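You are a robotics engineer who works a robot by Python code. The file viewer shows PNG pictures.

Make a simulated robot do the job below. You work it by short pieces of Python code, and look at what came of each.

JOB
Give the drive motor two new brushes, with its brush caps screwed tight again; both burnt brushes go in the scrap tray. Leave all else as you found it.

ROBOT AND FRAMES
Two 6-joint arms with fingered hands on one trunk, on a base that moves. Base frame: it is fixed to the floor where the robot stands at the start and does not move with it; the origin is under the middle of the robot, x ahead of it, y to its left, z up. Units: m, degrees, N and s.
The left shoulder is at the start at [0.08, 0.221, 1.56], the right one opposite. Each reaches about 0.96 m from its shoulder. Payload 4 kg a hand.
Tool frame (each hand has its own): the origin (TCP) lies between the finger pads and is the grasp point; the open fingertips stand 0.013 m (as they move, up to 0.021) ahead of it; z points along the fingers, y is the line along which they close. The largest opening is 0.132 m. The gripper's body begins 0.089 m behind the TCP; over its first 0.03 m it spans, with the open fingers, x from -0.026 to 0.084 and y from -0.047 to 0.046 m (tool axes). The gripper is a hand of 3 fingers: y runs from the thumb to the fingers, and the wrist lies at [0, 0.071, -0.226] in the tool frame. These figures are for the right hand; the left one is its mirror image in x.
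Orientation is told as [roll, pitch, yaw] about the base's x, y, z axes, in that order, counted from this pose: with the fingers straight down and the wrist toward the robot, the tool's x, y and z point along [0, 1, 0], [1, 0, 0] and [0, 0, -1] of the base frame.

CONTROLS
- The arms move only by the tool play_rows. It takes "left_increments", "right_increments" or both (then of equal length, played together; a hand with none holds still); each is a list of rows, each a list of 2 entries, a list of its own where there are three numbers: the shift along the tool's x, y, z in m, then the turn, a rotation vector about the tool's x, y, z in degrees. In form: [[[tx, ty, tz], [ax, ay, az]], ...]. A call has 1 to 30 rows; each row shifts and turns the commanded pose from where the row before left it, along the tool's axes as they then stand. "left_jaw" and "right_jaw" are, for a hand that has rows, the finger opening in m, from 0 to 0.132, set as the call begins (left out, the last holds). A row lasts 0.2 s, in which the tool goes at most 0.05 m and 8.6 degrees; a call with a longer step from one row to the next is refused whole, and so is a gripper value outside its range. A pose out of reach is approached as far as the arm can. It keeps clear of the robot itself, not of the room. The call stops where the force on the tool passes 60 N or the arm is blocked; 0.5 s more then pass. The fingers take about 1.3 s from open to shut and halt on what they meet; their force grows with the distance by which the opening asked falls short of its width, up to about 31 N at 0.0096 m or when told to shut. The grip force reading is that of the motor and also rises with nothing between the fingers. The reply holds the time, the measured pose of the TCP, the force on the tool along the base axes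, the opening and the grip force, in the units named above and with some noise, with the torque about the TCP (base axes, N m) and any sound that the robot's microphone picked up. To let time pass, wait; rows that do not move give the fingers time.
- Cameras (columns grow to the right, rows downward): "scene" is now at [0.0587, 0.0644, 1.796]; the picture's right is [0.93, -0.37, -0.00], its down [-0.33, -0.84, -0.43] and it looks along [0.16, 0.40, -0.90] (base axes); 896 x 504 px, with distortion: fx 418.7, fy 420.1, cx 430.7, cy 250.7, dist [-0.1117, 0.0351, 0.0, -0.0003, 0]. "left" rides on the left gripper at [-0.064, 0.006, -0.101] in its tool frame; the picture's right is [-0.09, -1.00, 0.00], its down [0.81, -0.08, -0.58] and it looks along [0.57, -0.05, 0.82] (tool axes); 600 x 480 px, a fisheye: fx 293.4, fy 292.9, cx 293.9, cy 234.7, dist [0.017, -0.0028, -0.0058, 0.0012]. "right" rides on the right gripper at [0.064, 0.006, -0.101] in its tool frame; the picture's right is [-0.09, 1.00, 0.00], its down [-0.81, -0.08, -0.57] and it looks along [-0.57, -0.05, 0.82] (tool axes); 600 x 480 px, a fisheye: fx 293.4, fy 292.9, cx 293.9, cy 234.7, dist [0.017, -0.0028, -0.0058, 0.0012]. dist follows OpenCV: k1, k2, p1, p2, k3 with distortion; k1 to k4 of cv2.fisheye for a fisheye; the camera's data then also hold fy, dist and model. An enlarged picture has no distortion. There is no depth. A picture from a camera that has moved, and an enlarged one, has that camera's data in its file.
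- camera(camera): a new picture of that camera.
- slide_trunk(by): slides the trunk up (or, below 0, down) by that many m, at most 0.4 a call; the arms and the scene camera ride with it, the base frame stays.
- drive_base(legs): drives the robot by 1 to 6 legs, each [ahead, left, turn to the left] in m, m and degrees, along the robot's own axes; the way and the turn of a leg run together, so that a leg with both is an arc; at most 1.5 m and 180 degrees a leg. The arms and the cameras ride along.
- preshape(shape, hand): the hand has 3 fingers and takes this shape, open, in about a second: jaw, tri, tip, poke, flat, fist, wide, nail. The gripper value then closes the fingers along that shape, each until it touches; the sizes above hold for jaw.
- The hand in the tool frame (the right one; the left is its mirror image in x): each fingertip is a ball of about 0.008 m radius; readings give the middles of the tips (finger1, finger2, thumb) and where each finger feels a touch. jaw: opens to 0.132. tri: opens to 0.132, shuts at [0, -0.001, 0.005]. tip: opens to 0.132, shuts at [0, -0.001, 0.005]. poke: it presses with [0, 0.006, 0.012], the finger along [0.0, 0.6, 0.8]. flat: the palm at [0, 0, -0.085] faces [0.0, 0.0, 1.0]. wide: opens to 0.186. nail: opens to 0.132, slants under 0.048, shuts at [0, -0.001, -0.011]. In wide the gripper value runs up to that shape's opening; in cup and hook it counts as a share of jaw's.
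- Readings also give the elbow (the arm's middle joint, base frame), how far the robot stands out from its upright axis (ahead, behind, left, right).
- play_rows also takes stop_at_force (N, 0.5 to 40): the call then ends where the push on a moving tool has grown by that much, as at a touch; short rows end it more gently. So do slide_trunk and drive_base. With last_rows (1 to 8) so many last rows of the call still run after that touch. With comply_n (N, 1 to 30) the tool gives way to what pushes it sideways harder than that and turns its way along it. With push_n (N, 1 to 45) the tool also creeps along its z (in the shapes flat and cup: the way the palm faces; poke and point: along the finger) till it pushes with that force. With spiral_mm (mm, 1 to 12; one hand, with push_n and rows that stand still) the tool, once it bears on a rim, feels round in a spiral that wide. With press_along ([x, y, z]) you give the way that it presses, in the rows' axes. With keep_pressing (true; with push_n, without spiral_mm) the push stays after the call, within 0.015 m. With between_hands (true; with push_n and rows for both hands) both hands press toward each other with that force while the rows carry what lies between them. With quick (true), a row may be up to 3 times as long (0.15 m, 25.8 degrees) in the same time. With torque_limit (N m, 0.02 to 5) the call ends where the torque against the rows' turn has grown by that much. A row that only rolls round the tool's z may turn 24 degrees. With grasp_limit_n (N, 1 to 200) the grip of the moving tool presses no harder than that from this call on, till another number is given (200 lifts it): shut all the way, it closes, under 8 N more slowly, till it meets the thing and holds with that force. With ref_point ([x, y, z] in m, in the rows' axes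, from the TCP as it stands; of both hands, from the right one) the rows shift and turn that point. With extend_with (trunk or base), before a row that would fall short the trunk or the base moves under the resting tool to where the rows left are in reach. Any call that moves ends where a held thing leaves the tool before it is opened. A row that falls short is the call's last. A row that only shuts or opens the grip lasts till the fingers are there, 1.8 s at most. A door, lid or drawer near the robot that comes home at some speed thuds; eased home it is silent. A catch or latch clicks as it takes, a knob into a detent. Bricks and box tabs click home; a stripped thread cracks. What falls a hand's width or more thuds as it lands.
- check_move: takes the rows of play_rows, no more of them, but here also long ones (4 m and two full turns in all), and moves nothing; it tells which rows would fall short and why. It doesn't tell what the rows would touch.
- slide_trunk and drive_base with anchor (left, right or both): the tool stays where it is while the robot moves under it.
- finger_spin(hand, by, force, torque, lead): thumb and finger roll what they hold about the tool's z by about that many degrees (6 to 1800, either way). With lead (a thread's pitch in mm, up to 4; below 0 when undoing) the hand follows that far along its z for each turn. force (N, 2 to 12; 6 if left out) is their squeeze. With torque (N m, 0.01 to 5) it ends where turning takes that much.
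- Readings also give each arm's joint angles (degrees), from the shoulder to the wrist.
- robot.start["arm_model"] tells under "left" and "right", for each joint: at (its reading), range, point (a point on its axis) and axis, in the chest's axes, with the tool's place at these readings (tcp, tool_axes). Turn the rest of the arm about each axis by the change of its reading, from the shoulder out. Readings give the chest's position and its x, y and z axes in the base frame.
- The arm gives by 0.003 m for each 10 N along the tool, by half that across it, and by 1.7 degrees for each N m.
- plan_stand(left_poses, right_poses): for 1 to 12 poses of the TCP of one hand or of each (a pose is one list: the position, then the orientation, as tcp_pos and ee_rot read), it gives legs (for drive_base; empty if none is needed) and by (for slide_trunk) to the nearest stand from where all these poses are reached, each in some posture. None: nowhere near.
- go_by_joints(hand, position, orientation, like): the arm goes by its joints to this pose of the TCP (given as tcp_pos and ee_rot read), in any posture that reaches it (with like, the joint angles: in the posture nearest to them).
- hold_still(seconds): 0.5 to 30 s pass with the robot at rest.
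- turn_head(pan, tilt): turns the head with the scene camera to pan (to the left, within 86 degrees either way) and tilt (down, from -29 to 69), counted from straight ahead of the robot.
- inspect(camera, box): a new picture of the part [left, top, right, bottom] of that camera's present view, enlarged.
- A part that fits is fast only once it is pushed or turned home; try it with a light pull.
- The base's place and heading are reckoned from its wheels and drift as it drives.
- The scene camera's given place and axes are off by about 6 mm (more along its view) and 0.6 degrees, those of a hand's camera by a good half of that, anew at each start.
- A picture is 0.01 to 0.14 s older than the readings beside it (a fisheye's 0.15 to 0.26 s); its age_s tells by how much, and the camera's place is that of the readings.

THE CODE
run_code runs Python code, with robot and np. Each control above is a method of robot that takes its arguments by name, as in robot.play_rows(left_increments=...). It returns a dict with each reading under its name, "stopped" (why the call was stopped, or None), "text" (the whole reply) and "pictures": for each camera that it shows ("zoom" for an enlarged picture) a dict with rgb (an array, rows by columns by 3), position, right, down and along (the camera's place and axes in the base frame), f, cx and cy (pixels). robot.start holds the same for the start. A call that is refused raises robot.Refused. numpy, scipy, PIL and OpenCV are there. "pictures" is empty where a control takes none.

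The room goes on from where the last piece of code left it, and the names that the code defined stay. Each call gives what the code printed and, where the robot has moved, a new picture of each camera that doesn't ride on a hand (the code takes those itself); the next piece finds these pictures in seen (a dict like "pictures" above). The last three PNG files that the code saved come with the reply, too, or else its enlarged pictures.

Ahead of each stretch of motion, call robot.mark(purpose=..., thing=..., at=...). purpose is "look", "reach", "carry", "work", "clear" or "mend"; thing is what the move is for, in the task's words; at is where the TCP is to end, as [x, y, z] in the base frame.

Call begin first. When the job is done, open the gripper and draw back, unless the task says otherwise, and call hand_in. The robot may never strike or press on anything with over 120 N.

Request:
begin()

```text
The code runs in /workdir/runs/start0.
clock: 0.0
left_tcp_pos: [0.2892, 0.8493, 1.1969]
left_ee_rot: [-0.1, 0.0, 0.0]
left_force: [0.5, -0.9, -0.4]
left_moment: [-0.01, -0.05, -0.02]
left_opening: 0.132
left_grasp_force: 0.1
left_shape: jaw
left_fingertips: [[-0.0119, 0.0735, 0.0052], [0.0117, 0.0732, 0.0057], [0.0, -0.0751, 0.0037]]
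left_joint angles: [66.1, 58.6, 0.0, 42.5, -39.8, -113.7, -78.5]
left_elbow: [0.2189, 0.5306, 1.4]
right_tcp_pos: [0.6221, 0.0865, 1.0992]
right_ee_rot: [0.0, 0.1, 0.0]
right_force: [0.3, 0.3, 0.2]
right_moment: [-0.02, -0.01, -0.02]
right_opening: 0.1319
right_grasp_force: 0.1
right_shape: jaw
right_fingertips: [[0.0118, 0.0742, 0.0049], [-0.0117, 0.0744, 0.0041], [0.0001, -0.0749, 0.0045]]
right_joint angles: [-26.5, 63.2, 0.0, 16.6, 18.5, -115.4, 29.0]
right_elbow: [0.3957, -0.0636, 1.4224]
trunk travel left (down, up): [-0.813, 0.027]
robot x, y, heading: [0.001, 0.0011, -0.1]
stands out: [0.76, 0.29, 0.897, 0.312]
chest position: [0.005, 0.0036, 1.5593]
chest axes: [[1.0, 0.0, -0.0029], [0.0, 1.0, -0.0028], [0.0029, 0.0028, 1.0]]
head pan, tilt: [68.5, 64.5]
at 0 s; pictures: scene
```

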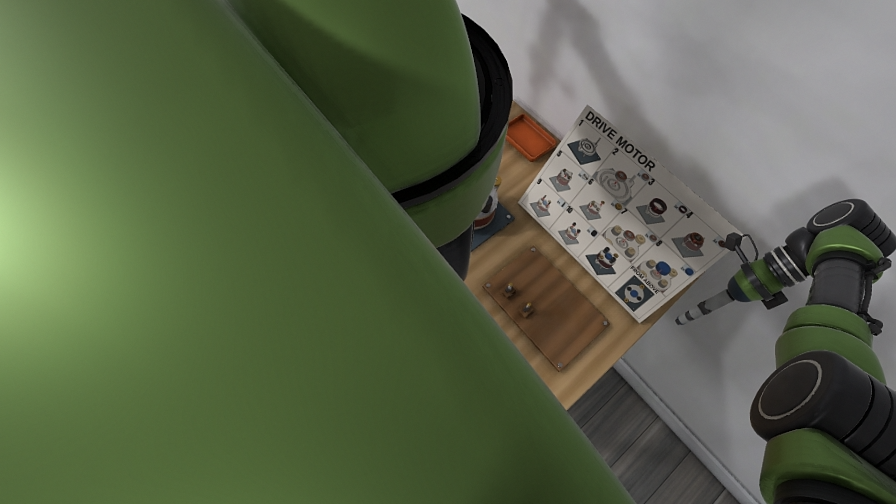

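```python
import numpy as np, cv2
from PIL import Image
print(robot.start.keys())
print(robot.start['arm_model'])
def save(p,name):
    Image.fromarray(p['rgb']).save(name)
r=robot.camera(camera='left'); save(r['pictures']['left'],'l.png'); print({k:v for k,v in r['pictures']['left'].items() if k!='rgb'})
r=robot.camera(camera='right'); save(r['pictures']['right'],'r.png')
r=robot.inspect(camera='scene',box=[510,95,750,330]); save(r['pictures']['zoom'],'z.png'); print({k:v for k,v in r['pictures']['zoom'].items() if k!='rgb'})
print({k:v for k,v in robot.start['pictures']['scene'].items() if k!='rgb'})
```

```text
dict_keys(['stopped', 'text', 'clock', 'left_tcp_pos', 'left_ee_rot', 'left_force', 'left_moment', 'left_opening', 'left_grasp_force', 'left_shape', 'left_fingertips', 'left_joint angles', 'left_elbow', 'right_tcp_pos', 'right_ee_rot', 'right_force', 'right_moment', 'right_opening', 'right_grasp_force', 'right_shape', 'right_fingertips', 'right_joint angles', 'right_elbow', 'trunk travel left (down, up)', 'robot x, y, heading', 'stands out', 'chest position', 'chest axes', 'head pan, tilt', 'pictures', 'arm_model'])
{'left': {'at': [66.12, 58.61, 0.0, 42.52, -39.83, -113.7, -78.51], 'range': [[-107.0, 107.0], [-66.0, 124.0], [0.0, 0.0], [2.0, 147.0], [-164.0, 164.0], [-115.0, 115.0], [-172.0, 172.0]], 'point': [[0.0752, 0.2162, 0.1046], [0.0755, 0.2165, 0.001], [0.1145, 0.3045, -0.0573], [0.2135, 0.5277, -0.1607], [0.26, 0.6327, -0.1764], [0.3522, 0.8412, -0.1306], [0.3075, 0.8414, -0.1845]], 'axis': [[-0.0029, -0.0028, 1.0], [0.9144, -0.4048, 0.0015], [0.0, 0.0, 0.0], [0.9144, -0.4048, 0.0015], [-0.3966, -0.8967, -0.1967], [0.7541, -0.1961, -0.6268], [0.6387, -0.003, 0.7695]], 'slides': [False, False, False, False, False, False, False], 'tcp': [0.2827, 0.8422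, -0.3566], 'tool_axes': [[-0.0005, 1.0, 0.0043], [1.0, 0.0004, 0.0053], [0.0053, 0.0043, -1.0]]}, 'right': {'at': [-26.45, 63.24, 0.0, 16.58, 18.52, -115.44, 29.02], 'range': [[-107.0, 107.0], [-66.0, 124.0], [0.0, 0.0], [2.0, 147.0], [-164.0, 164.0], [-115.0, 115.0], [-172.0, 172.0]], 'point': [[0.0752, -0.2254, 0.1034], [0.0755, -0.2251, -0.0003], [0.1655, -0.1803, -0.0505], [0.3909, -0.068, -0.1339], [0.4815, -0.0229, -0.1902], [0.6866, 0.0792, -0.2304], [0.6418, 0.0795, -0.2842]], 'axis': [[0.0029, 0.0028, -1.0], [0.4455, -0.8953, -0.0012], [0.0, 0.0, 0.0], [0.4455, -0.8953, -0.0012], [0.8817, 0.4389, -0.1731], [0.373, -0.8731, -0.314], [-0.6396, 0.0032, -0.7687]], 'slides': [False, False, False, False, False, False, False], 'tcp': [0.6168, 0.0802, -0.4563], 'tool_axes': [[-0.0001, 1.0, 0.0042], [1.0, 0.0001, 0.0041], [0.0041, 0.0042, -1.0]]}}
{'position': array([0.2961, 0.784 , 1.2997]), 'right': array([-9.957e-01, -9.320e-02,  5.000e-04]), 'down': array([-0.0761,  0.8159,  0.5731]), 'along': array([-0.0539,  0.5706, -0.8195]), 'f': 293.4, 'cx': 293.9, 'cy': 234.7, 'fy': 292.9, 'dist': array([ 0.017 , -0.0028, -0.0058,  0.0012]), 'model': 'fisheye', 'age_s': 0.232}
{'position': array([0.0587, 0.0644, 1.796 ]), 'right': array([ 0.9301, -0.3672, -0.0017]), 'down': array([-0.3326, -0.8404, -0.428 ]), 'along': array([ 0.1558,  0.3986, -0.9038]), 'f': 843.8, 'cx': 21.9, 'cy': 335.8, 'age_s': 0.044}
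{'position': array([0.0587, 0.0644, 1.796 ]), 'right': array([ 0.9301, -0.3672, -0.0017]), 'down': array([-0.3326, -0.8404, -0.428 ]), 'along': array([ 0.1558,  0.3986, -0.9038]), 'f': 418.7, 'cx': 430.7, 'cy': 250.7, 'fy': 420.1, 'dist': array([-0.1117,  0.0351,  0.    , -0.0003,  0.    ]), 'model': 'radial', 'age_s': 0.044}
at 0 s; pictures: l.png, r.png, z.png
```

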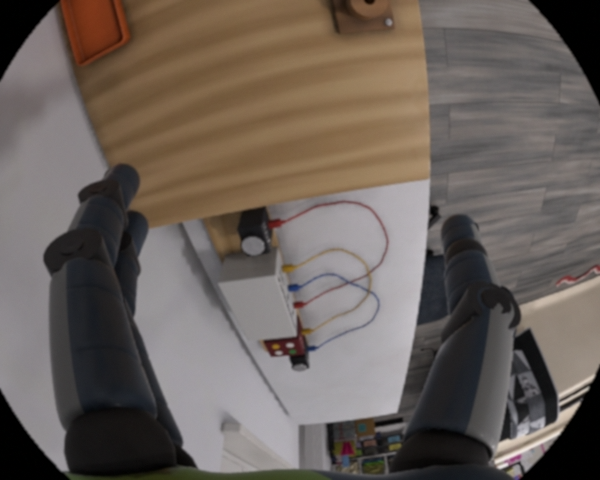

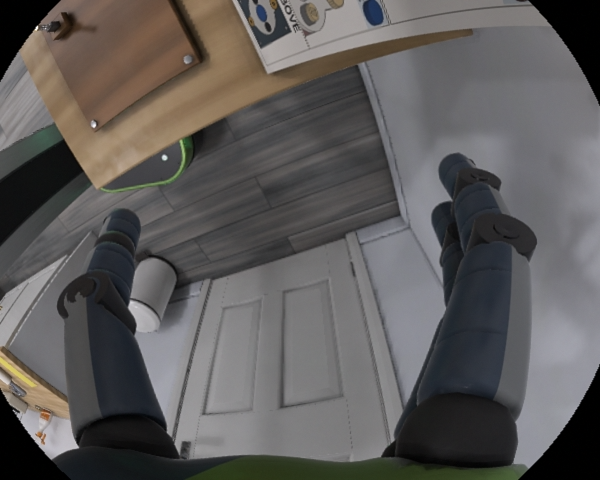

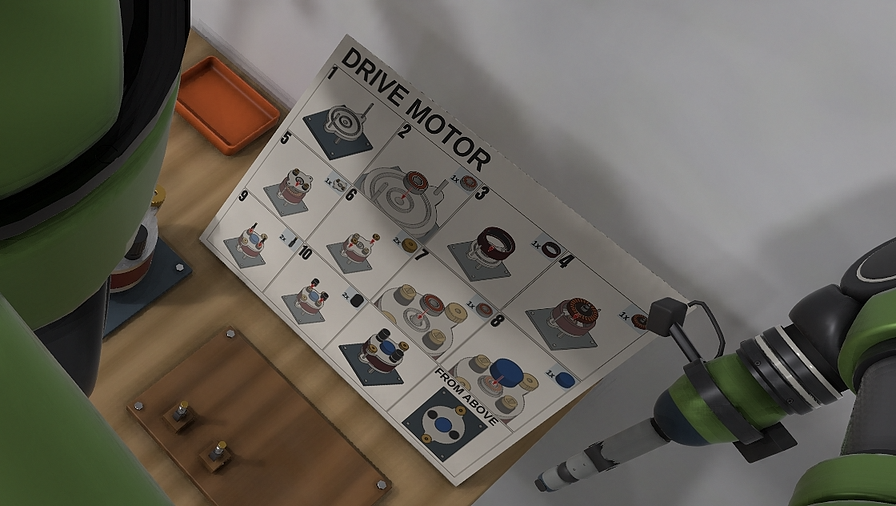

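```python
def zoom(box,name,cam='scene'):
    r=robot.inspect(camera=cam,box=box); p=r['pictures']['zoom']; save(p,name); return p
z1=zoom([515,170,665,255],'z1.png')
z2=zoom([550,230,700,320],'z2.png')
z3=zoom([470,250,620,335],'z3.png')
```

```text
at 0 s; pictures: z1.png, z2.png, z3.png
```

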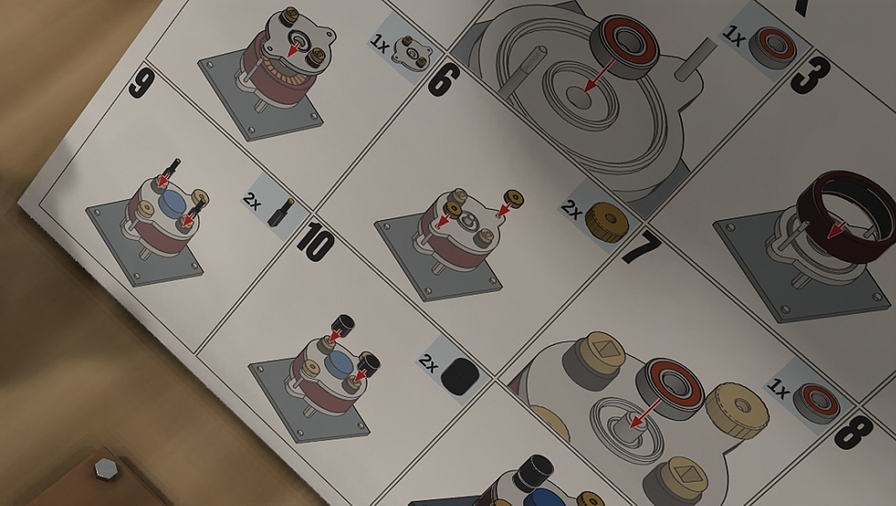

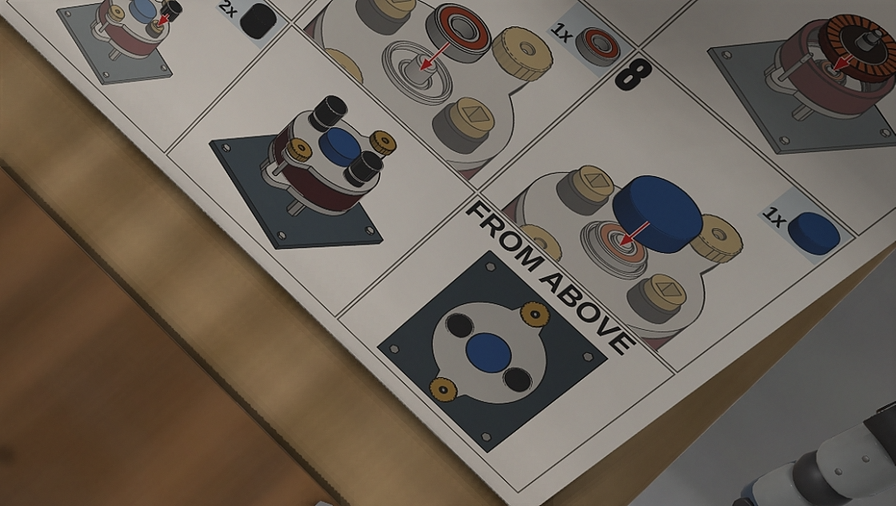

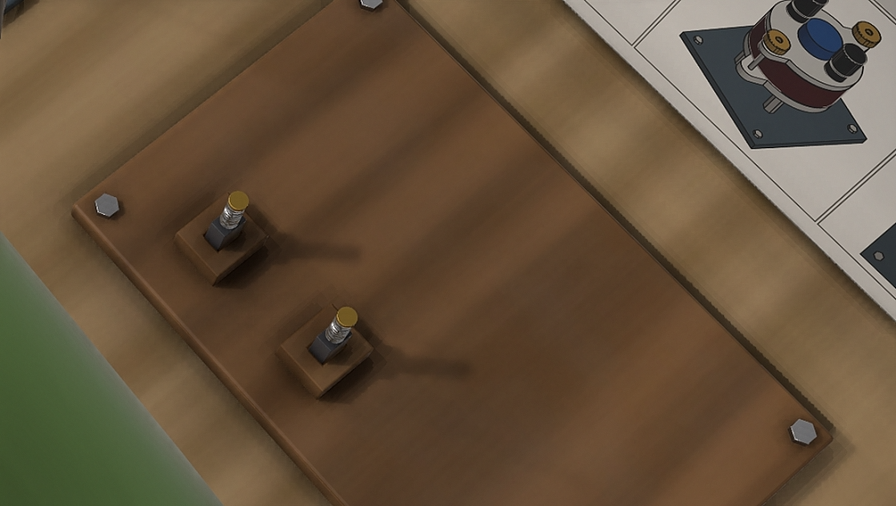

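```python
def ray(p,u,v):
    f=p['f']; fy=p.get('fy',f)
    if 'dist' in p:
        K=np.array([[f,0,p['cx']],[0,fy,p['cy']],[0,0,1.]])
        pt=np.array([[[u,v]]],float)
        if p['model']=='fisheye':
            xd=(u-p['cx'])/f; yd=(v-p['cy'])/fy; td=np.hypot(xd,yd); th=td; k=p['dist']
            for _ in range(30):
                th=td/(1+k[0]*th**2+k[1]*th**4+k[2]*th**6+k[3]*th**8)
            s=np.sin(th)/max(td,1e-9)
            d=np.array(p['right'])*xd*s+np.array(p['down'])*yd*s+np.array(p['along'])*np.cos(th)
            return np.array(p['position']),d/np.linalg.norm(d)
        x,y=cv2.undistortPointsIter(pt,K,np.array(p['dist'],float),None,None,(3,50,1e-9))[0,0]
    else:
        x=(u-p['cx'])/f; y=(v-p['cy'])/fy
    d=np.array(p['right'])*x+np.array(p['down'])*y+np.array(p['along'])
    return np.array(p['position']),d/np.linalg.norm(d)
def onz(p,u,v,z):
    o,d=ray(p,u,v); return o+d*(z-o[2])/d[2]
def tri(*rs):
    A=np.zeros((3,3));b=np.zeros(3)
    for o,d in rs:
        M=np.eye(3)-np.outer(d,d);A+=M;b+=M@o
    X=np.linalg.solve(A,b)
    return X,[round(float(np.linalg.norm(np.cross(X-o,d))),4) for o,d in rs]
def proj(p,X):
    v=np.array(X,float)-np.array(p['position']); c=np.array([v@p['right'],v@p['down'],v@p['along']])
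    f=p['f'];fy=p.get('fy',f)
    if 'dist' not in p: return np.array([p['cx']+f*c[0]/c[2],p['cy']+fy*c[1]/c[2]])
    k=p['dist']
    if p['model']=='fisheye':
        rr=np.hypot(c[0],c[1]);th=np.arctan2(rr,c[2]);td=th*(1+k[0]*th**2+k[1]*th**4+k[2]*th**6+k[3]*th**8)
        return np.array([p['cx']+f*td*c[0]/rr,p['cy']+fy*td*c[1]/rr])
    x,y=c[:2]/c[2];r2=x*x+y*y;s=1+k[0]*r2+k[1]*r2*r2+k[4]*r2**3
    return np.array([p['cx']+f*(x*s+2*k[2]*x*y+k[3]*(r2+2*x*x)),p['cy']+fy*(y*s+k[2]*(r2+2*y*y)+2*k[3]*x*y)])
np.set_printoptions(precision=4,suppress=True)
S0=robot.start['pictures']['scene']
L0=robot.camera(camera='left')['pictures']['left']; R0=robot.camera(camera='right')['pictures']['right']
print('screw', tri(ray(z3,803,432),ray(R0,188,59)))
print('screw', tri(ray(S0,559,366),ray(R0,94,124)))
print('corner', tri(ray(S0,567,410),ray(R0,97,189)))
print('sheet corner', tri(ray(S0,640,322),ray(R0,268,73)))
print('tray', tri(ray(S0,533,161),ray(L0,131,42)),tri(ray(S0,533,161),ray(L0,80,67)))
zl=zoom([0,0,300,240],'zl.png','left')
zl2=zoom([260,0,460,160],'zl2.png','left')
zr=zoom([0,0,300,240],'zr.png','right')
```

```text
screw (array([0.5193, 0.1578, 0.8808]), [0.0057, 0.0057])
screw (array([0.3746, 0.1134, 0.8783]), [0.0053, 0.0053])
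corner (array([0.3449, 0.0254, 0.8823]), [0.0055, 0.0055])
sheet corner (array([0.6013, 0.128 , 0.8733]), [0.0051, 0.0051])
tray (array([0.6817, 0.747 , 0.6549]), [0.0178, 0.0178]) (array([0.7434, 0.7732, 0.672 ]), [0.0472, 0.0472])
at 0 s; pictures: zl.png, zl2.png, zr.png
```

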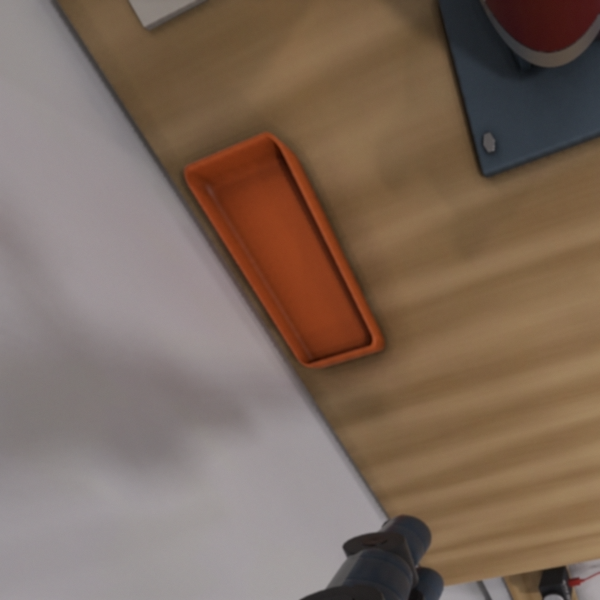

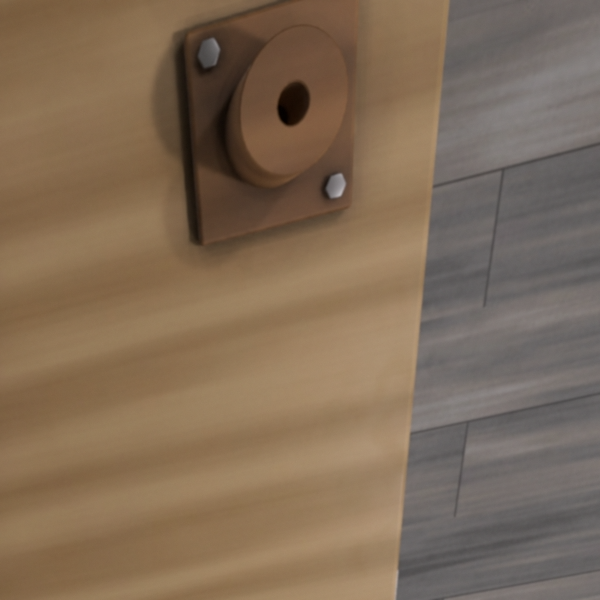

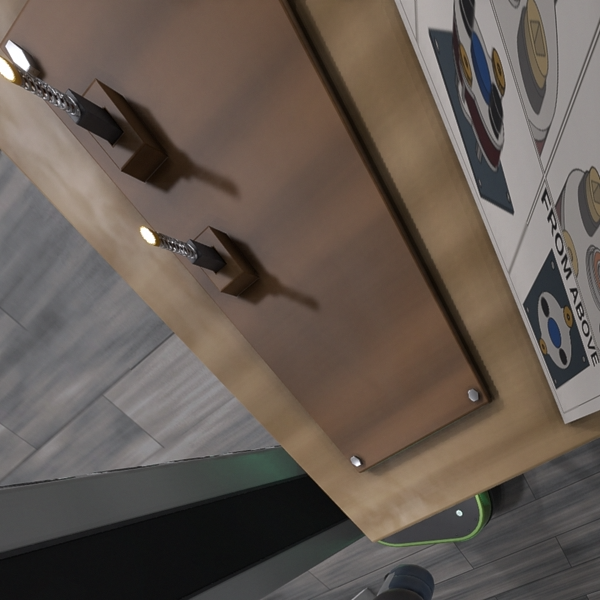

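```python
H=0.87
for n,p,uv in [('bench corner R',S0,(567,410)),('bench front',S0,(470,290)),('bench side',S0,(690,285)),('bench back',S0,(514,99)),('bench back2',S0,(560,139)),
 ('board1',S0,(533,249)),('board2',S0,(488,286)),('board3',S0,(559,366)),('board4',S0,(606,323)),('motorplate',S0,(510,217)),('tray',S0,(533,161)),('tray',S0,(558,141)),('tray',S0,(523,114)),
 ('sheetL',S0,(519,203)),('sheetR',S0,(640,322)),('brush1',z3,(222,240)),('brush2',z3,(325,352)),
 ('L front far',L0,(430,180)),('L front',L0,(422,10)),('L back far',L0,(150,227)),('L back',L0,(62,10)),('L plate',zl,(482,176)),('L plate',zl,(440,5)),('tray',zl,(270,132)),('tray',zl,(385,345)),('tray',zl,(305,367)),('tray',zl,(185,170)),('stand',zl2,(292,103)),('stand',zl2,(202,245)),('stand',zl2,(350,205)),('sheet',zl,(148,27))]:
    print(n,onz(p,*uv,H))
print('brush1 top',tri(ray(z3,238,201),ray(zr,8,69)))
print('brush2 top',tri(ray(z3,346,317),ray(zr,149,235)))
print('plate screw',tri(ray(S0,509,217),ray(zl,489,142)))
```

```text
bench corner R [0.3504 0.0195 0.87  ]
bench front [0.2667 0.3442 0.87  ]
bench side [0.7754 0.1526 0.87  ]
bench back [0.6377 0.85   0.87  ]
bench back2 [0.6912 0.6642 0.87  ]
board1 [0.4547 0.3842 0.87  ]
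board2 [0.3103 0.3376 0.87  ]
board3 [0.3781 0.1086 0.87  ]
board4 [0.5272 0.1526 0.87  ]
motorplate [0.4416 0.4866 0.87  ]
tray [0.5808 0.6227 0.87  ]
tray [0.6821 0.6599 0.87  ]
tray [0.635  0.7863 0.87  ]
sheetL [0.4823 0.5156 0.87  ]
sheetR [0.6043 0.1232 0.87  ]
brush1 [0.3489 0.3082 0.87  ]
brush2 [0.3661 0.2508 0.87  ]
L front far [0.0478 0.9484 0.87  ]
L front [0.1248 0.6829 0.87  ]
L back far [0.5416 1.0908 0.87  ]
L back [0.6812 0.6772 0.87  ]
L plate [0.413  0.6253 0.87  ]
L plate [0.4345 0.5494 0.87  ]
tray [0.5949 0.6194 0.87  ]
tray [0.5415 0.7551 0.87  ]
tray [0.6444 0.7848 0.87  ]
tray [0.6838 0.6474 0.87  ]
stand [0.2032 0.6871 0.87  ]
stand [0.237  0.7456 0.87  ]
stand [0.1613 0.7218 0.87  ]
sheet [0.6633 0.5794 0.87  ]
brush1 top (array([0.3447, 0.3099, 0.9294]), [0.0054, 0.0054])
brush2 top (array([0.3613, 0.2538, 0.9292]), [0.0056, 0.0056])
plate screw (array([0.4632, 0.5462, 0.7432]), [0.0265, 0.0265])
at 0 s; pictures: none, as the robot has not moved
```

```python
from scipy.spatial.transform import Rotation as Rot
from scipy.optimize import least_squares
AM=robot.start['arm_model']
R00=np.array([[0,1,0],[1,0,0],[0,0,-1.]]).T
def rpy2R(rpy): return Rot.from_euler('xyz',rpy,degrees=True).as_matrix()@R00
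def R2rpy(R): return Rot.from_matrix(R@R00.T).as_euler('xyz',degrees=True)
def fk(hand,q,pts=False):
    m=AM[hand]; R=np.eye(3); t=np.zeros(3); P=[]
    for i in range(7):
        a=np.array(m['axis'][i]); p=np.array(m['point'][i]); P.append(R@p+t)
        if np.linalg.norm(a)<.5: continue
        Ri=Rot.from_rotvec(a/np.linalg.norm(a)*np.radians(q[i]-m['at'][i])).as_matrix()
        t=R@(p-Ri@p)+t; R=R@Ri
    T=R@np.array(m['tcp'])+t; RR=R@np.array(m['tool_axes']).T
    return (T,RR,P) if pts else (T,RR)
idx=[0,1,3,4,5,6]
def ik(hand,pos,R,q0):
    rg=np.array(AM[hand]['range'])[idx]
    def f(x):
        q=np.zeros(7);q[idx]=x;T,RR=fk(hand,q)
        return np.r_[T-pos,0.3*Rot.from_matrix(RR@R.T).as_rotvec()]
    s=least_squares(f,np.clip(np.array(q0,float)[idx],rg[:,0]+.1,rg[:,1]-.1),bounds=(rg[:,0],rg[:,1]),max_nfev=60)
    q=np.zeros(7);q[idx]=s.x
    return q,np.linalg.norm(s.fun)
chest=np.array([0.005,0.0036,1.5593])
for hand,sg in (('left',1),('right',-1)):
  for P in ([0.5,0.0,0.99],[0.5,0.1,0.99],[0.42,-0.22,0.93],[0.77,0.12,0.95]):
    q=AM[hand]['at']; print(hand,P)
    for yaw in range(0,211,30):
        q,e=ik(hand,np.array(P)-chest,rpy2R([0,0,sg*yaw]),q)
        print('  ',sg*yaw,np.round(q[idx]),round(e,4))
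for uv in [(490,520),(480,530),(440,542),(385,543),(488,495)]:
    print(onz(zr,*uv,0.2),onz(zr,*uv,0.3))
```

```text
left [0.5, 0.0, 0.99]
   0 [ -25.   36.   42.   18. -115.   28.] 0.0576
   30 [ -22.   21.   72.   34. -115.   61.] 0.0134
   60 [ -19.   16.   82.   41. -102.   87.] 0.0
   90 [-20.  10.  89.  38. -85. 111.] 0.0
   120 [-23.   5.  95.  25. -69. 140.] 0.0
   150 [-25.   3.  97.   6. -61. 172.] 0.0168
   180 [-14.  -1.  97.  14. -53. 172.] 0.1418
   210 [ -2. -10.  95.  30. -34. 172.] 0.2549
left [0.5, 0.1, 0.99]
   0 [ -14.   43.   27.   10. -115.   15.] 0.0853
   30 [ -12.   15.   77.   30. -115.   52.] 0.0496
   60 [  -8.   12.   87.   40. -111.   78.] 0.0
   90 [ -7.   6.  94.  40. -93. 102.] 0.0
   120 [ -9.   1. 100.  31. -76. 128.] 0.0
   150 [-13.  -2. 103.  12. -63. 162.] 0.0
   180 [ -6.  -5. 104.  11. -58. 172.] 0.0907
   210 [  8. -13. 104.  23. -44. 172.] 0.2053
left [0.42, -0.22, 0.93]
   0 [-47.  50.  12.  28. -92.  40.] 0.0033
   30 [-45.  54.   2.  41. -75.  58.] 0.016
   60 [-45.  53.   2.  49. -59.  77.] 0.0415
   90 [-47.  52.   2.  48. -39. 103.] 0.0647
   120 [-51.  51.   2.  18. -21. 157.] 0.0775
   150 [-46.  49.   2.  20. -15. 172.] 0.1166
   180 [-59.  52.   2. 131.  49.  91.] 0.0542
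   210 [-60.  53.   2. 135.  67. 113.] 0.0289
left [0.77, 0.12, 0.95]
   0 [ -8.  56.  12.   5. -96.   7.] 0.1092
   30 [ -5.  56.  12.  22. -91.  31.] 0.1003
   60 [ -4.  55.  12.  35. -80.  53.] 0.0817
   90 [ -3.  54.  12.  44. -65.  74.] 0.0575
   120 [ -4.  53.  12.  46. -47.  97.] 0.0334
   150 [ -6.  52.  12.  32. -29. 133.] 0.0164
   180 [ -6.  56.   2.  12. -17. 172.] 0.0429
   210 [ -1.  52.   2.  32.  -6. 172.] 0.1445
right [0.5, 0.0, 0.99]
   0 [ -25.   37.   41.   18. -115.   28.] 0.0582
   -30 [ -22.   21.   72.   34. -115.   61.] 0.0143
   -60 [ -19.   16.   82.   40. -103.   87.] 0.0
   -90 [-20.  10.  90.  37. -85. 111.] 0.0
   -120 [-23.   5.  95.  25. -69. 140.] 0.0
   -150 [-25.   3.  97.   6. -61. 172.] 0.0164
   -180 [-14.  -1.  97.  14. -54. 172.] 0.1415
   -210 [ -2. -11.  96.  30. -34. 172.] 0.2547
right [0.5, 0.1, 0.99]
   0 [ -33.   39.   43.   23. -115.   37.] 0.0158
   -30 [ -31.   29.   61.   36. -109.   67.] 0.0
   -60 [-30.  23.  71.  40. -93.  93.] 0.0
   -90 [-31.  17.  80.  35. -77. 119.] 0.0
   -120 [-34.  13.  86.  18. -63. 151.] 0.0
   -150 [-32.  11.  87.   8. -57. 172.] 0.0589
   -180 [-22.   7.  85.  18. -47. 172.] 0.186
   -210 [-21.   7.  59.  48.  -6. 172.] 0.2942
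right [0.42, -0.22, 0.93]
   0 [  -0.    1.   83.   -0. -115.    0.] 0.0709
   -30 [   3.    0.   86.   19. -115.   32.] 0.0518
   -60 [   9.   -0.   92.   33. -115.   59.] 0.0014
   -90 [ 12.  -5.  97.  39. -99.  82.] 0.0
   -120 [ 11. -11. 102.  38. -79. 106.] 0.0
   -150 [  7. -15. 106.  26. -60. 136.] 0.0
   -180 [  4. -17. 108.   6. -50. 172.] 0.0174
   -210 [ 20. -22. 108.  16. -43. 172.] 0.1183
right [0.77, 0.12, 0.95]
   0 [-24.  58.  12.  15. -90.  21.] 0.1574
   -30 [-23.  57.  12.  30. -81.  44.] 0.1424
   -60 [-22.  56.  12.  41. -67.  65.] 0.1202
   -90 [-22.  55.  12.  47. -51.  86.] 0.0961
   -120 [-24.  54.  12.  41. -33. 115.] 0.0766
   -150 [-26.  54.  12.   7. -21. 171.] 0.0678
   -180 [-21.  56.   2.  23.  -9. 172.] 0.1257
   -210 [-30.  55.  12. 133.  46.  88.] 0.0907
[ 0.2122 -0.1859  0.2   ] [ 0.2541 -0.1522  0.3   ]
[ 0.162  -0.2209  0.2   ] [ 0.2089 -0.1837  0.3   ]
[-0.0109 -0.2551  0.2   ] [ 0.0533 -0.2144  0.3   ]
[-0.2289 -0.2394  0.2   ] [-0.1429 -0.2003  0.3   ]
[ 0.2331 -0.0958  0.2   ] [ 0.2729 -0.0711  0.3   ]
at 0 s; pictures: none, as the robot has not moved
```

```python
hd=np.radians(16.5); nn=np.array([np.cos(hd),np.sin(hd),0]); uu=np.array([-np.sin(hd),np.cos(hd),0])
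for lo,hi in (((519,203),(586,105)),((640,322),(738,232))):
    u0=onz(S0,*lo,H)@uu; o,d=ray(S0,*hi); X=o+d*(u0-o@uu)/(d@uu); print('sheet top',X@nn,X@uu,X[2], 'low n',onz(S0,*lo,H)@nn)
for dz in (0,0.05,0.1):
  for lean in (0,20,35):
    q=[-20,40,0,40,40,-60,90]; out=[]
    for yaw in (-90,-120,-150):
        R=Rot.from_euler('y',-lean,degrees=True).as_matrix()@rpy2R([0,0,yaw])
        q,e=ik('right',np.array([0.77,0.04,0.925+dz])-chest,R,q); out.append((np.round(q[idx]).tolist(),round(e,3)))
    print(dz,lean,out)
zf=zoom([380,0,600,300],'zf.png','left')
```

```text
sheet top 0.742114022384604 0.3573473493460467 1.13762531703289 low n 0.6088971474291436
sheet top 0.9015474243947073 -0.05352954660290533 0.9835840393110383 low n 0.6143798021213145
0 0 [([-16.0, 53.0, 12.0, 47.0, -54.0, 81.0], np.float64(0.087)), ([-17.0, 52.0, 12.0, 45.0, -36.0, 106.0], np.float64(0.067)), ([-20.0, 52.0, 12.0, 17.0, -21.0, 156.0], np.float64(0.055))]
0 20 [([-18.0, 50.0, 12.0, 53.0, -41.0, 65.0], np.float64(0.043)), ([-19.0, 48.0, 12.0, 65.0, -22.0, 79.0], np.float64(0.029)), ([-22.0, 47.0, 12.0, 35.0, -1.0, 133.0], np.float64(0.023))]
0 35 [([-19.0, 47.0, 12.0, 66.0, -30.0, 45.0], np.float64(0.021)), ([-21.0, 44.0, 12.0, 110.0, -17.0, 27.0], np.float64(0.016)), ([-21.0, 38.0, 23.0, 164.0, -10.0, -1.0], np.float64(0.031))]
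0.05 0 [([-16.0, 56.0, 12.0, 45.0, -58.0, 84.0], np.float64(0.066)), ([-17.0, 56.0, 12.0, 41.0, -40.0, 111.0], np.float64(0.044)), ([-20.0, 55.0, 12.0, 15.0, -26.0, 159.0], np.float64(0.032))]
0.05 20 [([-17.0, 54.0, 12.0, 49.0, -44.0, 70.0], np.float64(0.019)), ([-19.0, 52.0, 12.0, 55.0, -25.0, 89.0], np.float64(0.002)), ([-22.0, 56.0, 2.0, 164.0, -0.0, 5.0], np.float64(0.002))]
0.05 35 [([-19.0, 42.0, 28.0, 50.0, -37.0, 64.0], np.float64(0.0)), ([-21.0, 36.0, 36.0, 59.0, -18.0, 80.0], np.float64(0.0)), ([-24.0, 35.0, 35.0, 66.0, 4.0, 98.0], np.float64(0.0))]
0.1 0 [([-16.0, 60.0, 12.0, 43.0, -62.0, 88.0], np.float64(0.048)), ([-17.0, 59.0, 12.0, 38.0, -44.0, 116.0], np.float64(0.025)), ([-20.0, 59.0, 12.0, 12.0, -31.0, 161.0], np.float64(0.013))]
0.1 20 [([-17.0, 52.0, 23.0, 42.0, -53.0, 80.0], np.float64(0.0)), ([-19.0, 42.0, 41.0, 33.0, -38.0, 114.0], np.float64(0.0)), ([-22.0, 38.0, 46.0, 0.0, -26.0, 168.0], np.float64(0.0))]
0.1 35 [([-19.0, 37.0, 47.0, 40.0, -47.0, 78.0], np.float64(0.0)), ([-21.0, 32.0, 52.0, 37.0, -27.0, 104.0], np.float64(0.0)), ([-23.0, 30.0, 53.0, -9.0, -12.0, 172.0], np.float64(0.008))]
at 0 s; pictures: zf.png
```

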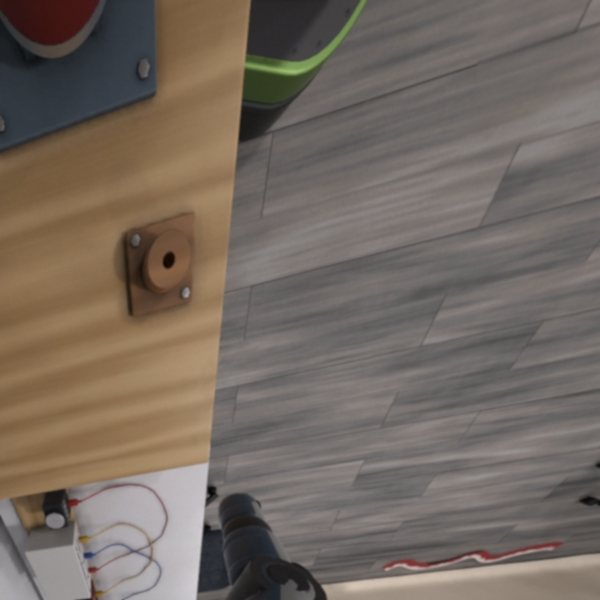

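```python
X,e=tri(ray(S0,586,105),ray(zl,148,27)); print(X,e,X@nn,X@uu)
o,d1=ray(S0,586,105); o,d2=ray(S0,738,232)
lowL=onz(S0,519,203,H); lowR=onz(S0,640,322,H); print(lowL,lowR,lowL@uu,lowR@uu)
s=np.linalg.lstsq(np.c_[d1,-d2],lowL-lowR,rcond=None); print(s[0],s[1]); 
for X in (o+d1*s[0][0],o+d2*s[0][1]): print(X,X@nn,X@uu)
zs=zoom([250,0,600,200],'zs.png','right')
zs2=zoom([0,0,200,120],'zs2.png','left')
```

```text
[0.6381 0.6222 1.0013] [0.0661, 0.0661] 0.7885073242324991 0.41539213819386317
[0.4823 0.5156 0.87  ] [0.6043 0.1232 0.87  ] 0.3573473493460467 -0.05352954660290531
[1.0349 0.9894] [0.]
[0.6361 0.5765 1.1065] 0.7736717296130233 0.37210983263465824
[0.7568 0.1837 1.1051] 0.7778148133953723 -0.03877605264907393
at 0 s; pictures: zs.png, zs2.png
```

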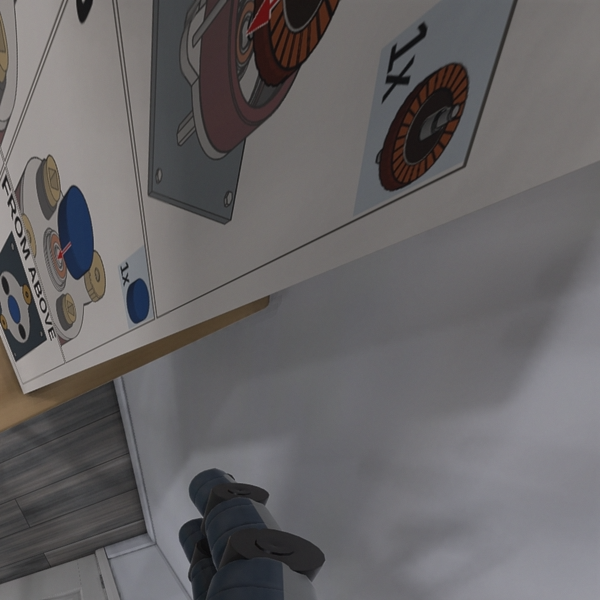

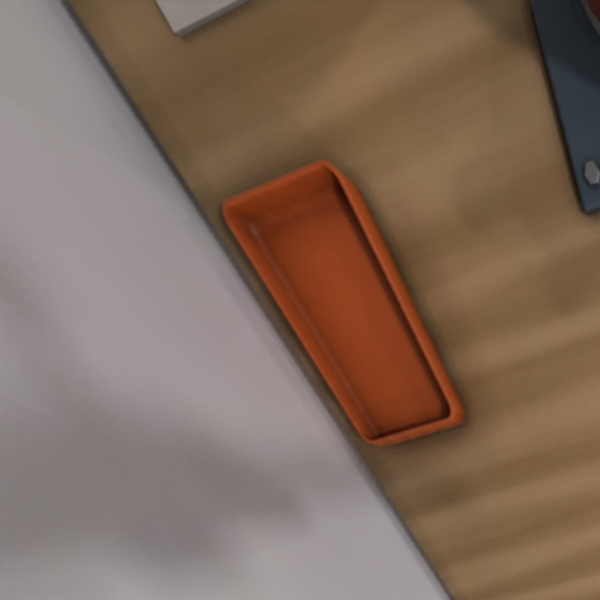

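```python
robot.mark(purpose='reach',thing='drive motor',at=[0.44,0.69,1.10])
r=robot.drive_base(legs=[[0,0,16.6],[0,0.45,0]]); print(r['text'])
r=robot.turn_head(pan=0,tilt=62); print(r['text'])
```

```text
clock: 4.9
left_tcp_pos: [-0.0832, 1.3243, 1.1968]
left_ee_rot: [-0.2, 0.1, 16.1]
left_force: [-0.5, 0.2, 0.1]
left_moment: [0.01, 0.01, -0.01]
left_opening: 0.132
left_grasp_force: 0.1
left_shape: jaw
left_fingertips: [[-0.0119, 0.0735, 0.0052], [0.0117, 0.0732, 0.0057], [0.0, -0.0751, 0.0037]]
left_joint angles: [66.1, 58.8, 0.0, 42.4, -39.9, -113.8, -78.6]
left_elbow: [-0.065, 0.9992, 1.396]
right_tcp_pos: [0.447, 0.6854, 1.0999]
right_ee_rot: [-0.1, 0.2, 16.0]
right_force: [-0.3, 0.1, -0.4]
right_moment: [-0.02, 0.01, -0.01]
right_opening: 0.1319
right_grasp_force: 0.1
right_shape: jaw
right_fingertips: [[0.0118, 0.0742, 0.0049], [-0.0117, 0.0744, 0.0041], [0.0001, -0.0749, 0.0045]]
right_joint angles: [-26.5, 63.6, 0.0, 16.0, 18.5, -115.3, 29.0]
right_elbow: [0.2713, 0.4717, 1.4258]
trunk travel left (down, up): [-0.811, 0.029]
robot x, y, heading: [-0.1297, 0.426, 15.8]
stands out: [0.76, 0.29, 0.898, 0.311]
chest position: [-0.1258, 0.4353, 1.5588]
chest axes: [[0.9612, 0.2759, -0.0029], [-0.2759, 0.9612, -0.0036], [0.0018, 0.0043, 1.0]]
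head pan, tilt: [68.5, 64.4]
clock: 6.7
left_tcp_pos: [-0.0832, 1.3228, 1.1978]
left_ee_rot: [0.0, 0.0, 16.0]
left_force: [0.0, -0.2, -0.3]
left_moment: [0.01, 0.02, -0.04]
left_opening: 0.132
left_grasp_force: 0.0
left_shape: jaw
left_fingertips: [[-0.0119, 0.0735, 0.0052], [0.0117, 0.0732, 0.0057], [0.0, -0.0751, 0.0037]]
left_joint angles: [66.1, 58.7, 0.0, 42.5, -39.9, -113.9, -78.7]
left_elbow: [-0.0675, 0.9979, 1.3982]
right_tcp_pos: [0.4485, 0.6836, 1.0994]
right_ee_rot: [0.0, 0.2, 16.0]
right_force: [-0.2, 0.9, 0.6]
right_moment: [0.0, -0.01, 0.0]
right_opening: 0.1319
right_grasp_force: 0.1
right_shape: jaw
right_fingertips: [[0.0118, 0.0742, 0.0049], [-0.0117, 0.0744, 0.0041], [0.0001, -0.0749, 0.0045]]
right_joint angles: [-26.5, 63.8, 0.0, 15.6, 18.5, -115.1, 29.0]
right_elbow: [0.2701, 0.4755, 1.4264]
trunk travel left (down, up): [-0.811, 0.029]
robot x, y, heading: [-0.1297, 0.426, 15.8]
stands out: [0.76, 0.29, 0.897, 0.313]
chest position: [-0.1235, 0.435, 1.5579]
chest axes: [[0.9612, 0.2758, -0.0029], [-0.2758, 0.9612, -0.0027], [0.0021, 0.0034, 1.0]]
head pan, tilt: [0.0, 62.0]
at 7 s; pictures: scene
```

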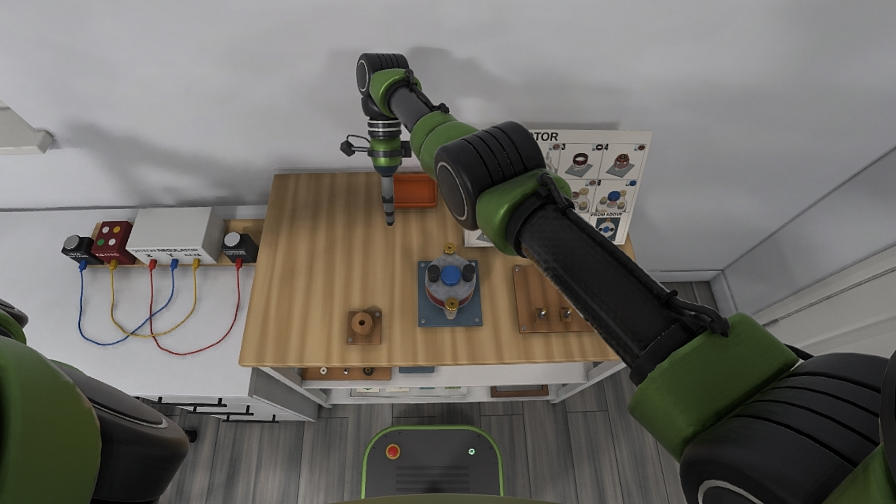

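```python
S1=seen['scene']; print({k:v for k,v in S1.items() if k!='rgb'})
m1=zoom([380,240,520,330],'m1.png')
b1=zoom([490,260,630,345],'b1.png')
R1=robot.camera(camera='right')['pictures']['right']; save(R1,'r.png')
```

```text
{'position': array([-0.0299,  0.4611,  1.7975]), 'right': array([ 0.2753, -0.9614,  0.0027]), 'down': array([-0.85  , -0.2447, -0.4665]), 'along': array([ 0.4492,  0.1261, -0.8845]), 'f': 418.7, 'cx': 430.7, 'cy': 250.7, 'fy': 420.1, 'dist': array([-0.1117,  0.0351,  0.    , -0.0003,  0.    ]), 'model': 'radial', 'age_s': 0.017}
at 7 s; pictures: m1.png, b1.png, r.png
```

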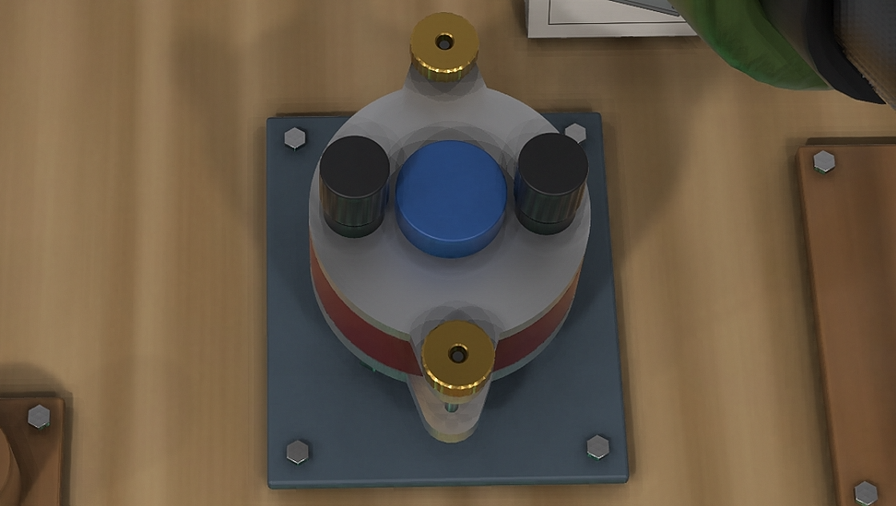

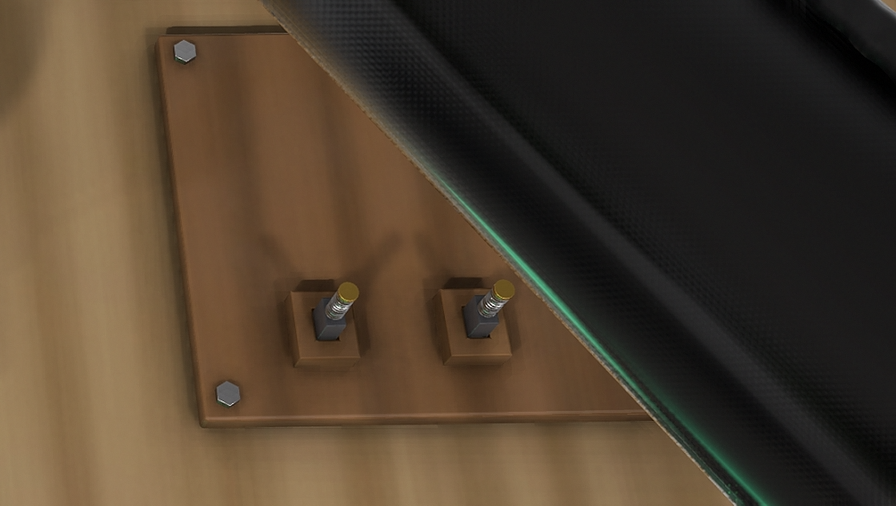

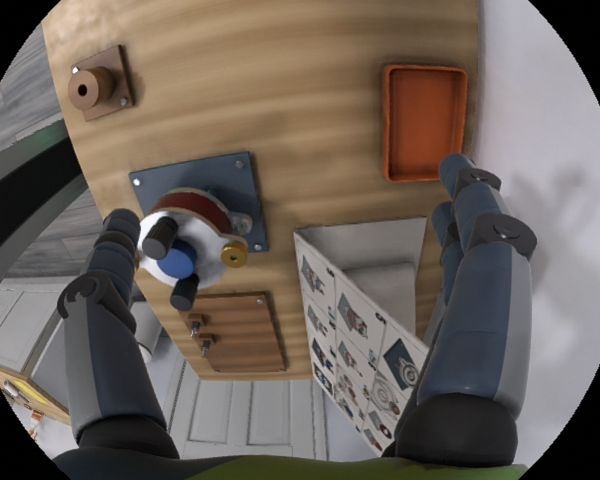

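```python
m2=zoom([125,150,290,315],'m2.png','right')
t2=zoom([360,50,500,190],'t2.png','right')
m3=zoom([150,270,310,390],'m3.png','right')
```

```text
at 7 s; pictures: m2.png, t2.png, m3.png
```

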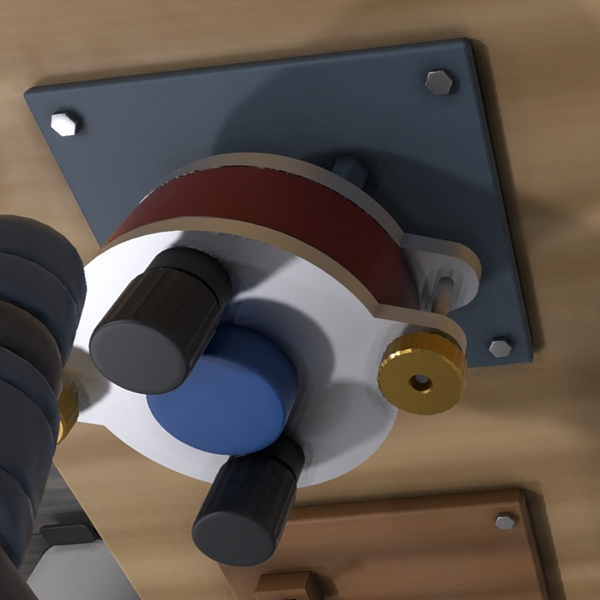

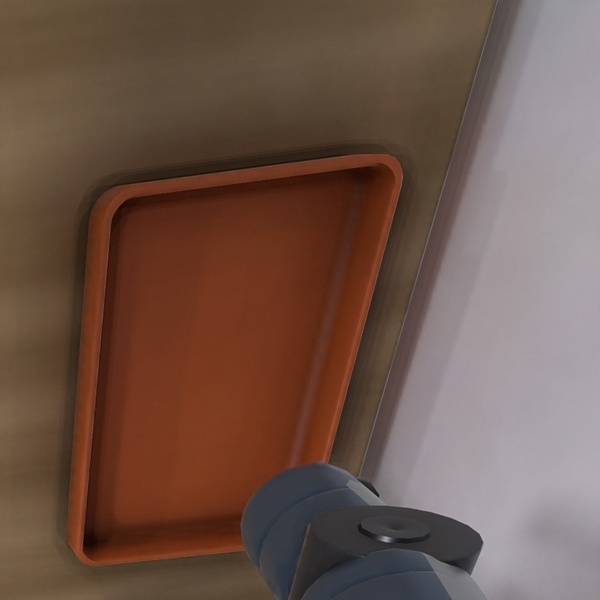

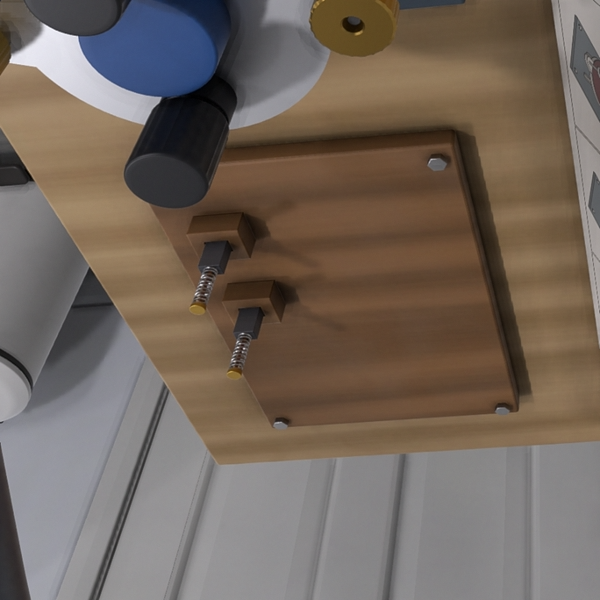

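```python
obs={'capL':((m1,354.5,166),(m2,139,356)),'capR':((m1,553,163.5),(m2,233,539)),'nutF':((m1,444.5,42),(m2,421.5,381)),
'blue':((m1,451,190),(m2,218,405)),'scNL':((m1,297,451),(m2,63,125)),'scFL':((m1,294.5,137),(m2,439,82)),'scFR':((m1,575,132),(m2,499.5,349)),
'bdFL':((b1,184.5,50),(m3,437,163)),'br1':((b1,348,291.5),(m3,197,310)),'br2':((b1,503.5,289.5),(m3,234.5,374))}
PT={}
for k,v in obs.items():
    X,e=tri(*[ray(*a) for a in v]); PT[k]=X; print(k,X,e,'n,u',round(X@nn,4),round(X@uu,4))
for k in ('capL','capR'):
    print(k,'dia',70/m1['f']*((PT[k]-m1['position'])@m1['along']))
print('blue dia',110/m1['f']*((PT['blue']-m1['position'])@m1['along']))
print('br dia',21/b1['f']*((PT['br1']-b1['position'])@b1['along']))
for uv in ((100,190),(398,158),(78,562)): 
    X=onz(t2,*uv,0.89); print('tray',X,X@nn,X@uu)
for uv in ((395,173),(438,173),(438,208),(394,208)):
    X=onz(S1,*uv,0.89); print('tray',X,X@nn,X@uu)
print(m1['f'],m2['f'])
```

```text
capL [0.3343 0.5591 0.9928] [0.0028, 0.0028] n,u 0.4793 0.4411
capR [0.3568 0.4858 0.9936] [0.0014, 0.0014] n,u 0.4801 0.3645
nutF [0.4113 0.5416 0.9644] [0.0016, 0.0016] n,u 0.5482 0.4025
blue [0.346  0.5224 0.9695] [0.002, 0.002] n,u 0.4801 0.4026
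scNL [0.2581 0.5622 0.8726] [0.0039, 0.0039] n,u 0.4071 0.4658
scFL [0.3979 0.6042 0.8661] [0.0035, 0.0035] n,u 0.5531 0.4663
scFR [0.4345 0.484  0.8682] [0.0018, 0.0018] n,u 0.5541 0.3406
bdFL [0.4498 0.3757 0.8728] [0.0008, 0.0008] n,u 0.538 0.2324
br1 [0.3405 0.302  0.9242] [0.0004, 0.0004] n,u 0.4122 0.1929
br2 [0.3584 0.2448 0.9235] [0.0001, 0.0001] n,u 0.4132 0.133
capL dia 0.026546896837741047
capR dia 0.026551569801591273
blue dia 0.04271414607930036
br dia 0.007982427122593163
tray [0.5285 0.7587 0.89  ] 0.7222184910223802 0.5773974820984522
tray [0.621  0.7851 0.89  ] 0.8184284869466725 0.5764218766319791
tray [0.5714 0.6303 0.89  ] 0.7268863343993812 0.4420613034613255
tray [0.6337 0.7498 0.89  ] 0.8205514490895308 0.538968698220295
tray [0.666  0.6371 0.89  ] 0.8195469711841099 0.42166026279552254
tray [0.5561 0.6066 0.89  ] 0.7055353389758223 0.42368992035765646
tray [0.5246 0.7163 0.89  ] 0.7064678871518145 0.537811175265219
2340.8 919.8
at 7 s; pictures: none, as the robot has not moved
```

```python
r=robot.camera(camera='left'); print(r.keys())
last=robot.check_move(left_increments=[[[0,0,0],[0,0,0]]]); print(last)
CH=np.array([-0.1235,0.435,1.5579]); CA=np.array([[0.9612,0.2758,-0.0029],[-0.2758,0.9612,-0.0027],[0.0021,0.0034,1.0]]).T
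def ikw(hand,pos,R,q0): return ik(hand,CA.T@(np.array(pos)-CH),CA.T@R,q0)
def Ry(y): return rpy2R([0,0,y+16.5])
for k in ('capL','capR'):
  for dz in (-0.008,0.06):
    q=[-20,10,0,90,-30,-80,-120]; print(k,dz)
    for yaw in (-120,-135,-150,-165,-180,-195,-210):
        q,e=ikw('left',PT[k]+[0,0,dz],Ry(yaw),q); print('  ',yaw,np.round(q[idx]),round(e,4))
for k in ('capL','capR','br1','br2'):
  for dz in (-0.005,0.06):
    q=[-20,10,0,90,30,-100,70]; out=[]
    for yaw in range(-20,-181,-10):
        q,e=ikw('right',PT[k]+[0,0,dz],Ry(yaw),q)
        if e<1e-3: out.append(yaw)
    print('right',k,dz,out)
```

```text
dict_keys(['stopped', 'text', 'taken', 'pictures'])
{'stopped': None, 'text': 'every row is in reach\nleft fingertips at the last pose, as now bent (base frame): [[-0.009, 1.331, 1.193], [-0.016, 1.354, 1.193], [-0.156, 1.301, 1.194]]', 'every row is in reach': '', 'left fingertips at the last pose, as now bent (base frame)': [[-0.009, 1.331, 1.193], [-0.016, 1.354, 1.193], [-0.156, 1.301, 1.194]], 'pictures': {}}
capL -0.008
   -120 [ -38.   13.   86.  -40. -102.  -89.] 0.0
   -135 [ -38.   10.   89.  -40.  -93. -101.] 0.0
   -150 [ -38.    7.   93.  -37.  -84. -113.] 0.0
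   -165 [ -36.    4.   96.  -31.  -75. -127.] 0.0
   -180 [ -34.    2.   98.  -23.  -68. -143.] 0.0
   -195 [ -32.    1.   99.  -13.  -63. -161.] 0.0
   -210 [ -33.    1.  100.   -7.  -60. -172.] 0.0262
capL 0.06
   -120 [ -38.   14.   95.  -43. -110.  -96.] 0.0
   -135 [ -38.   11.   99.  -41. -101. -108.] 0.0
   -150 [ -38.    8.  102.  -37.  -93. -120.] 0.0
   -165 [ -36.    6.  105.  -30.  -85. -133.] 0.0
   -180 [ -34.    4.  108.  -22.  -78. -147.] 0.0
   -195 [ -32.    3.  109.  -12.  -74. -163.] 0.0
   -210 [ -33.    2.  109.   -6.  -71. -172.] 0.031
capR -0.008
   -120 [ -45.   21.   74.  -40. -103.  -81.] 0.0
   -135 [-45.  18.  78. -40. -95. -93.] 0.0
   -150 [ -45.   15.   82.  -39.  -86. -106.] 0.0
   -165 [ -44.   12.   86.  -34.  -78. -119.] 0.0
   -180 [ -42.   10.   89.  -28.  -70. -134.] 0.0
   -195 [ -40.    8.   91.  -18.  -64. -151.] 0.0
   -210 [ -38.    8.   92.   -6.  -60. -170.] 0.0
capR 0.06
   -120 [ -45.   22.   84.  -42. -112.  -89.] 0.0
   -135 [ -45.   19.   88.  -41. -103. -101.] 0.0
   -150 [ -45.   16.   92.  -39.  -95. -113.] 0.0
   -165 [ -44.   14.   96.  -34.  -87. -126.] 0.0
   -180 [ -42.   11.   99.  -26.  -80. -139.] 0.0
   -195 [ -40.   10.  101.  -17.  -74. -155.] 0.0
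   -210 [ -38.    9.  102.   -6.  -71. -172.] 0.0
right capL -0.005 [-40, -50, -60, -70, -80, -90, -100, -110, -120, -130, -140]
right capL 0.06 [-60, -70, -80, -90, -100, -110, -120, -130, -140]
right capR -0.005 [-60, -70, -80, -90, -100, -110, -120, -130, -140, -150]
right capR 0.06 [-70, -80, -90, -100, -110, -120, -130, -140, -150]
right br1 -0.005 [-70, -80, -90, -100, -110, -120, -130, -140, -150, -160, -170, -180]
right br1 0.06 [-90, -100, -110, -120, -130, -140, -150, -160, -170, -180]
right br2 -0.005 [-80, -90, -100, -110, -120, -130, -140, -150, -160, -170, -180]
right br2 0.06 [-90, -100, -110, -120, -130, -140, -150, -160, -170, -180]
at 7 s; pictures: scene
```

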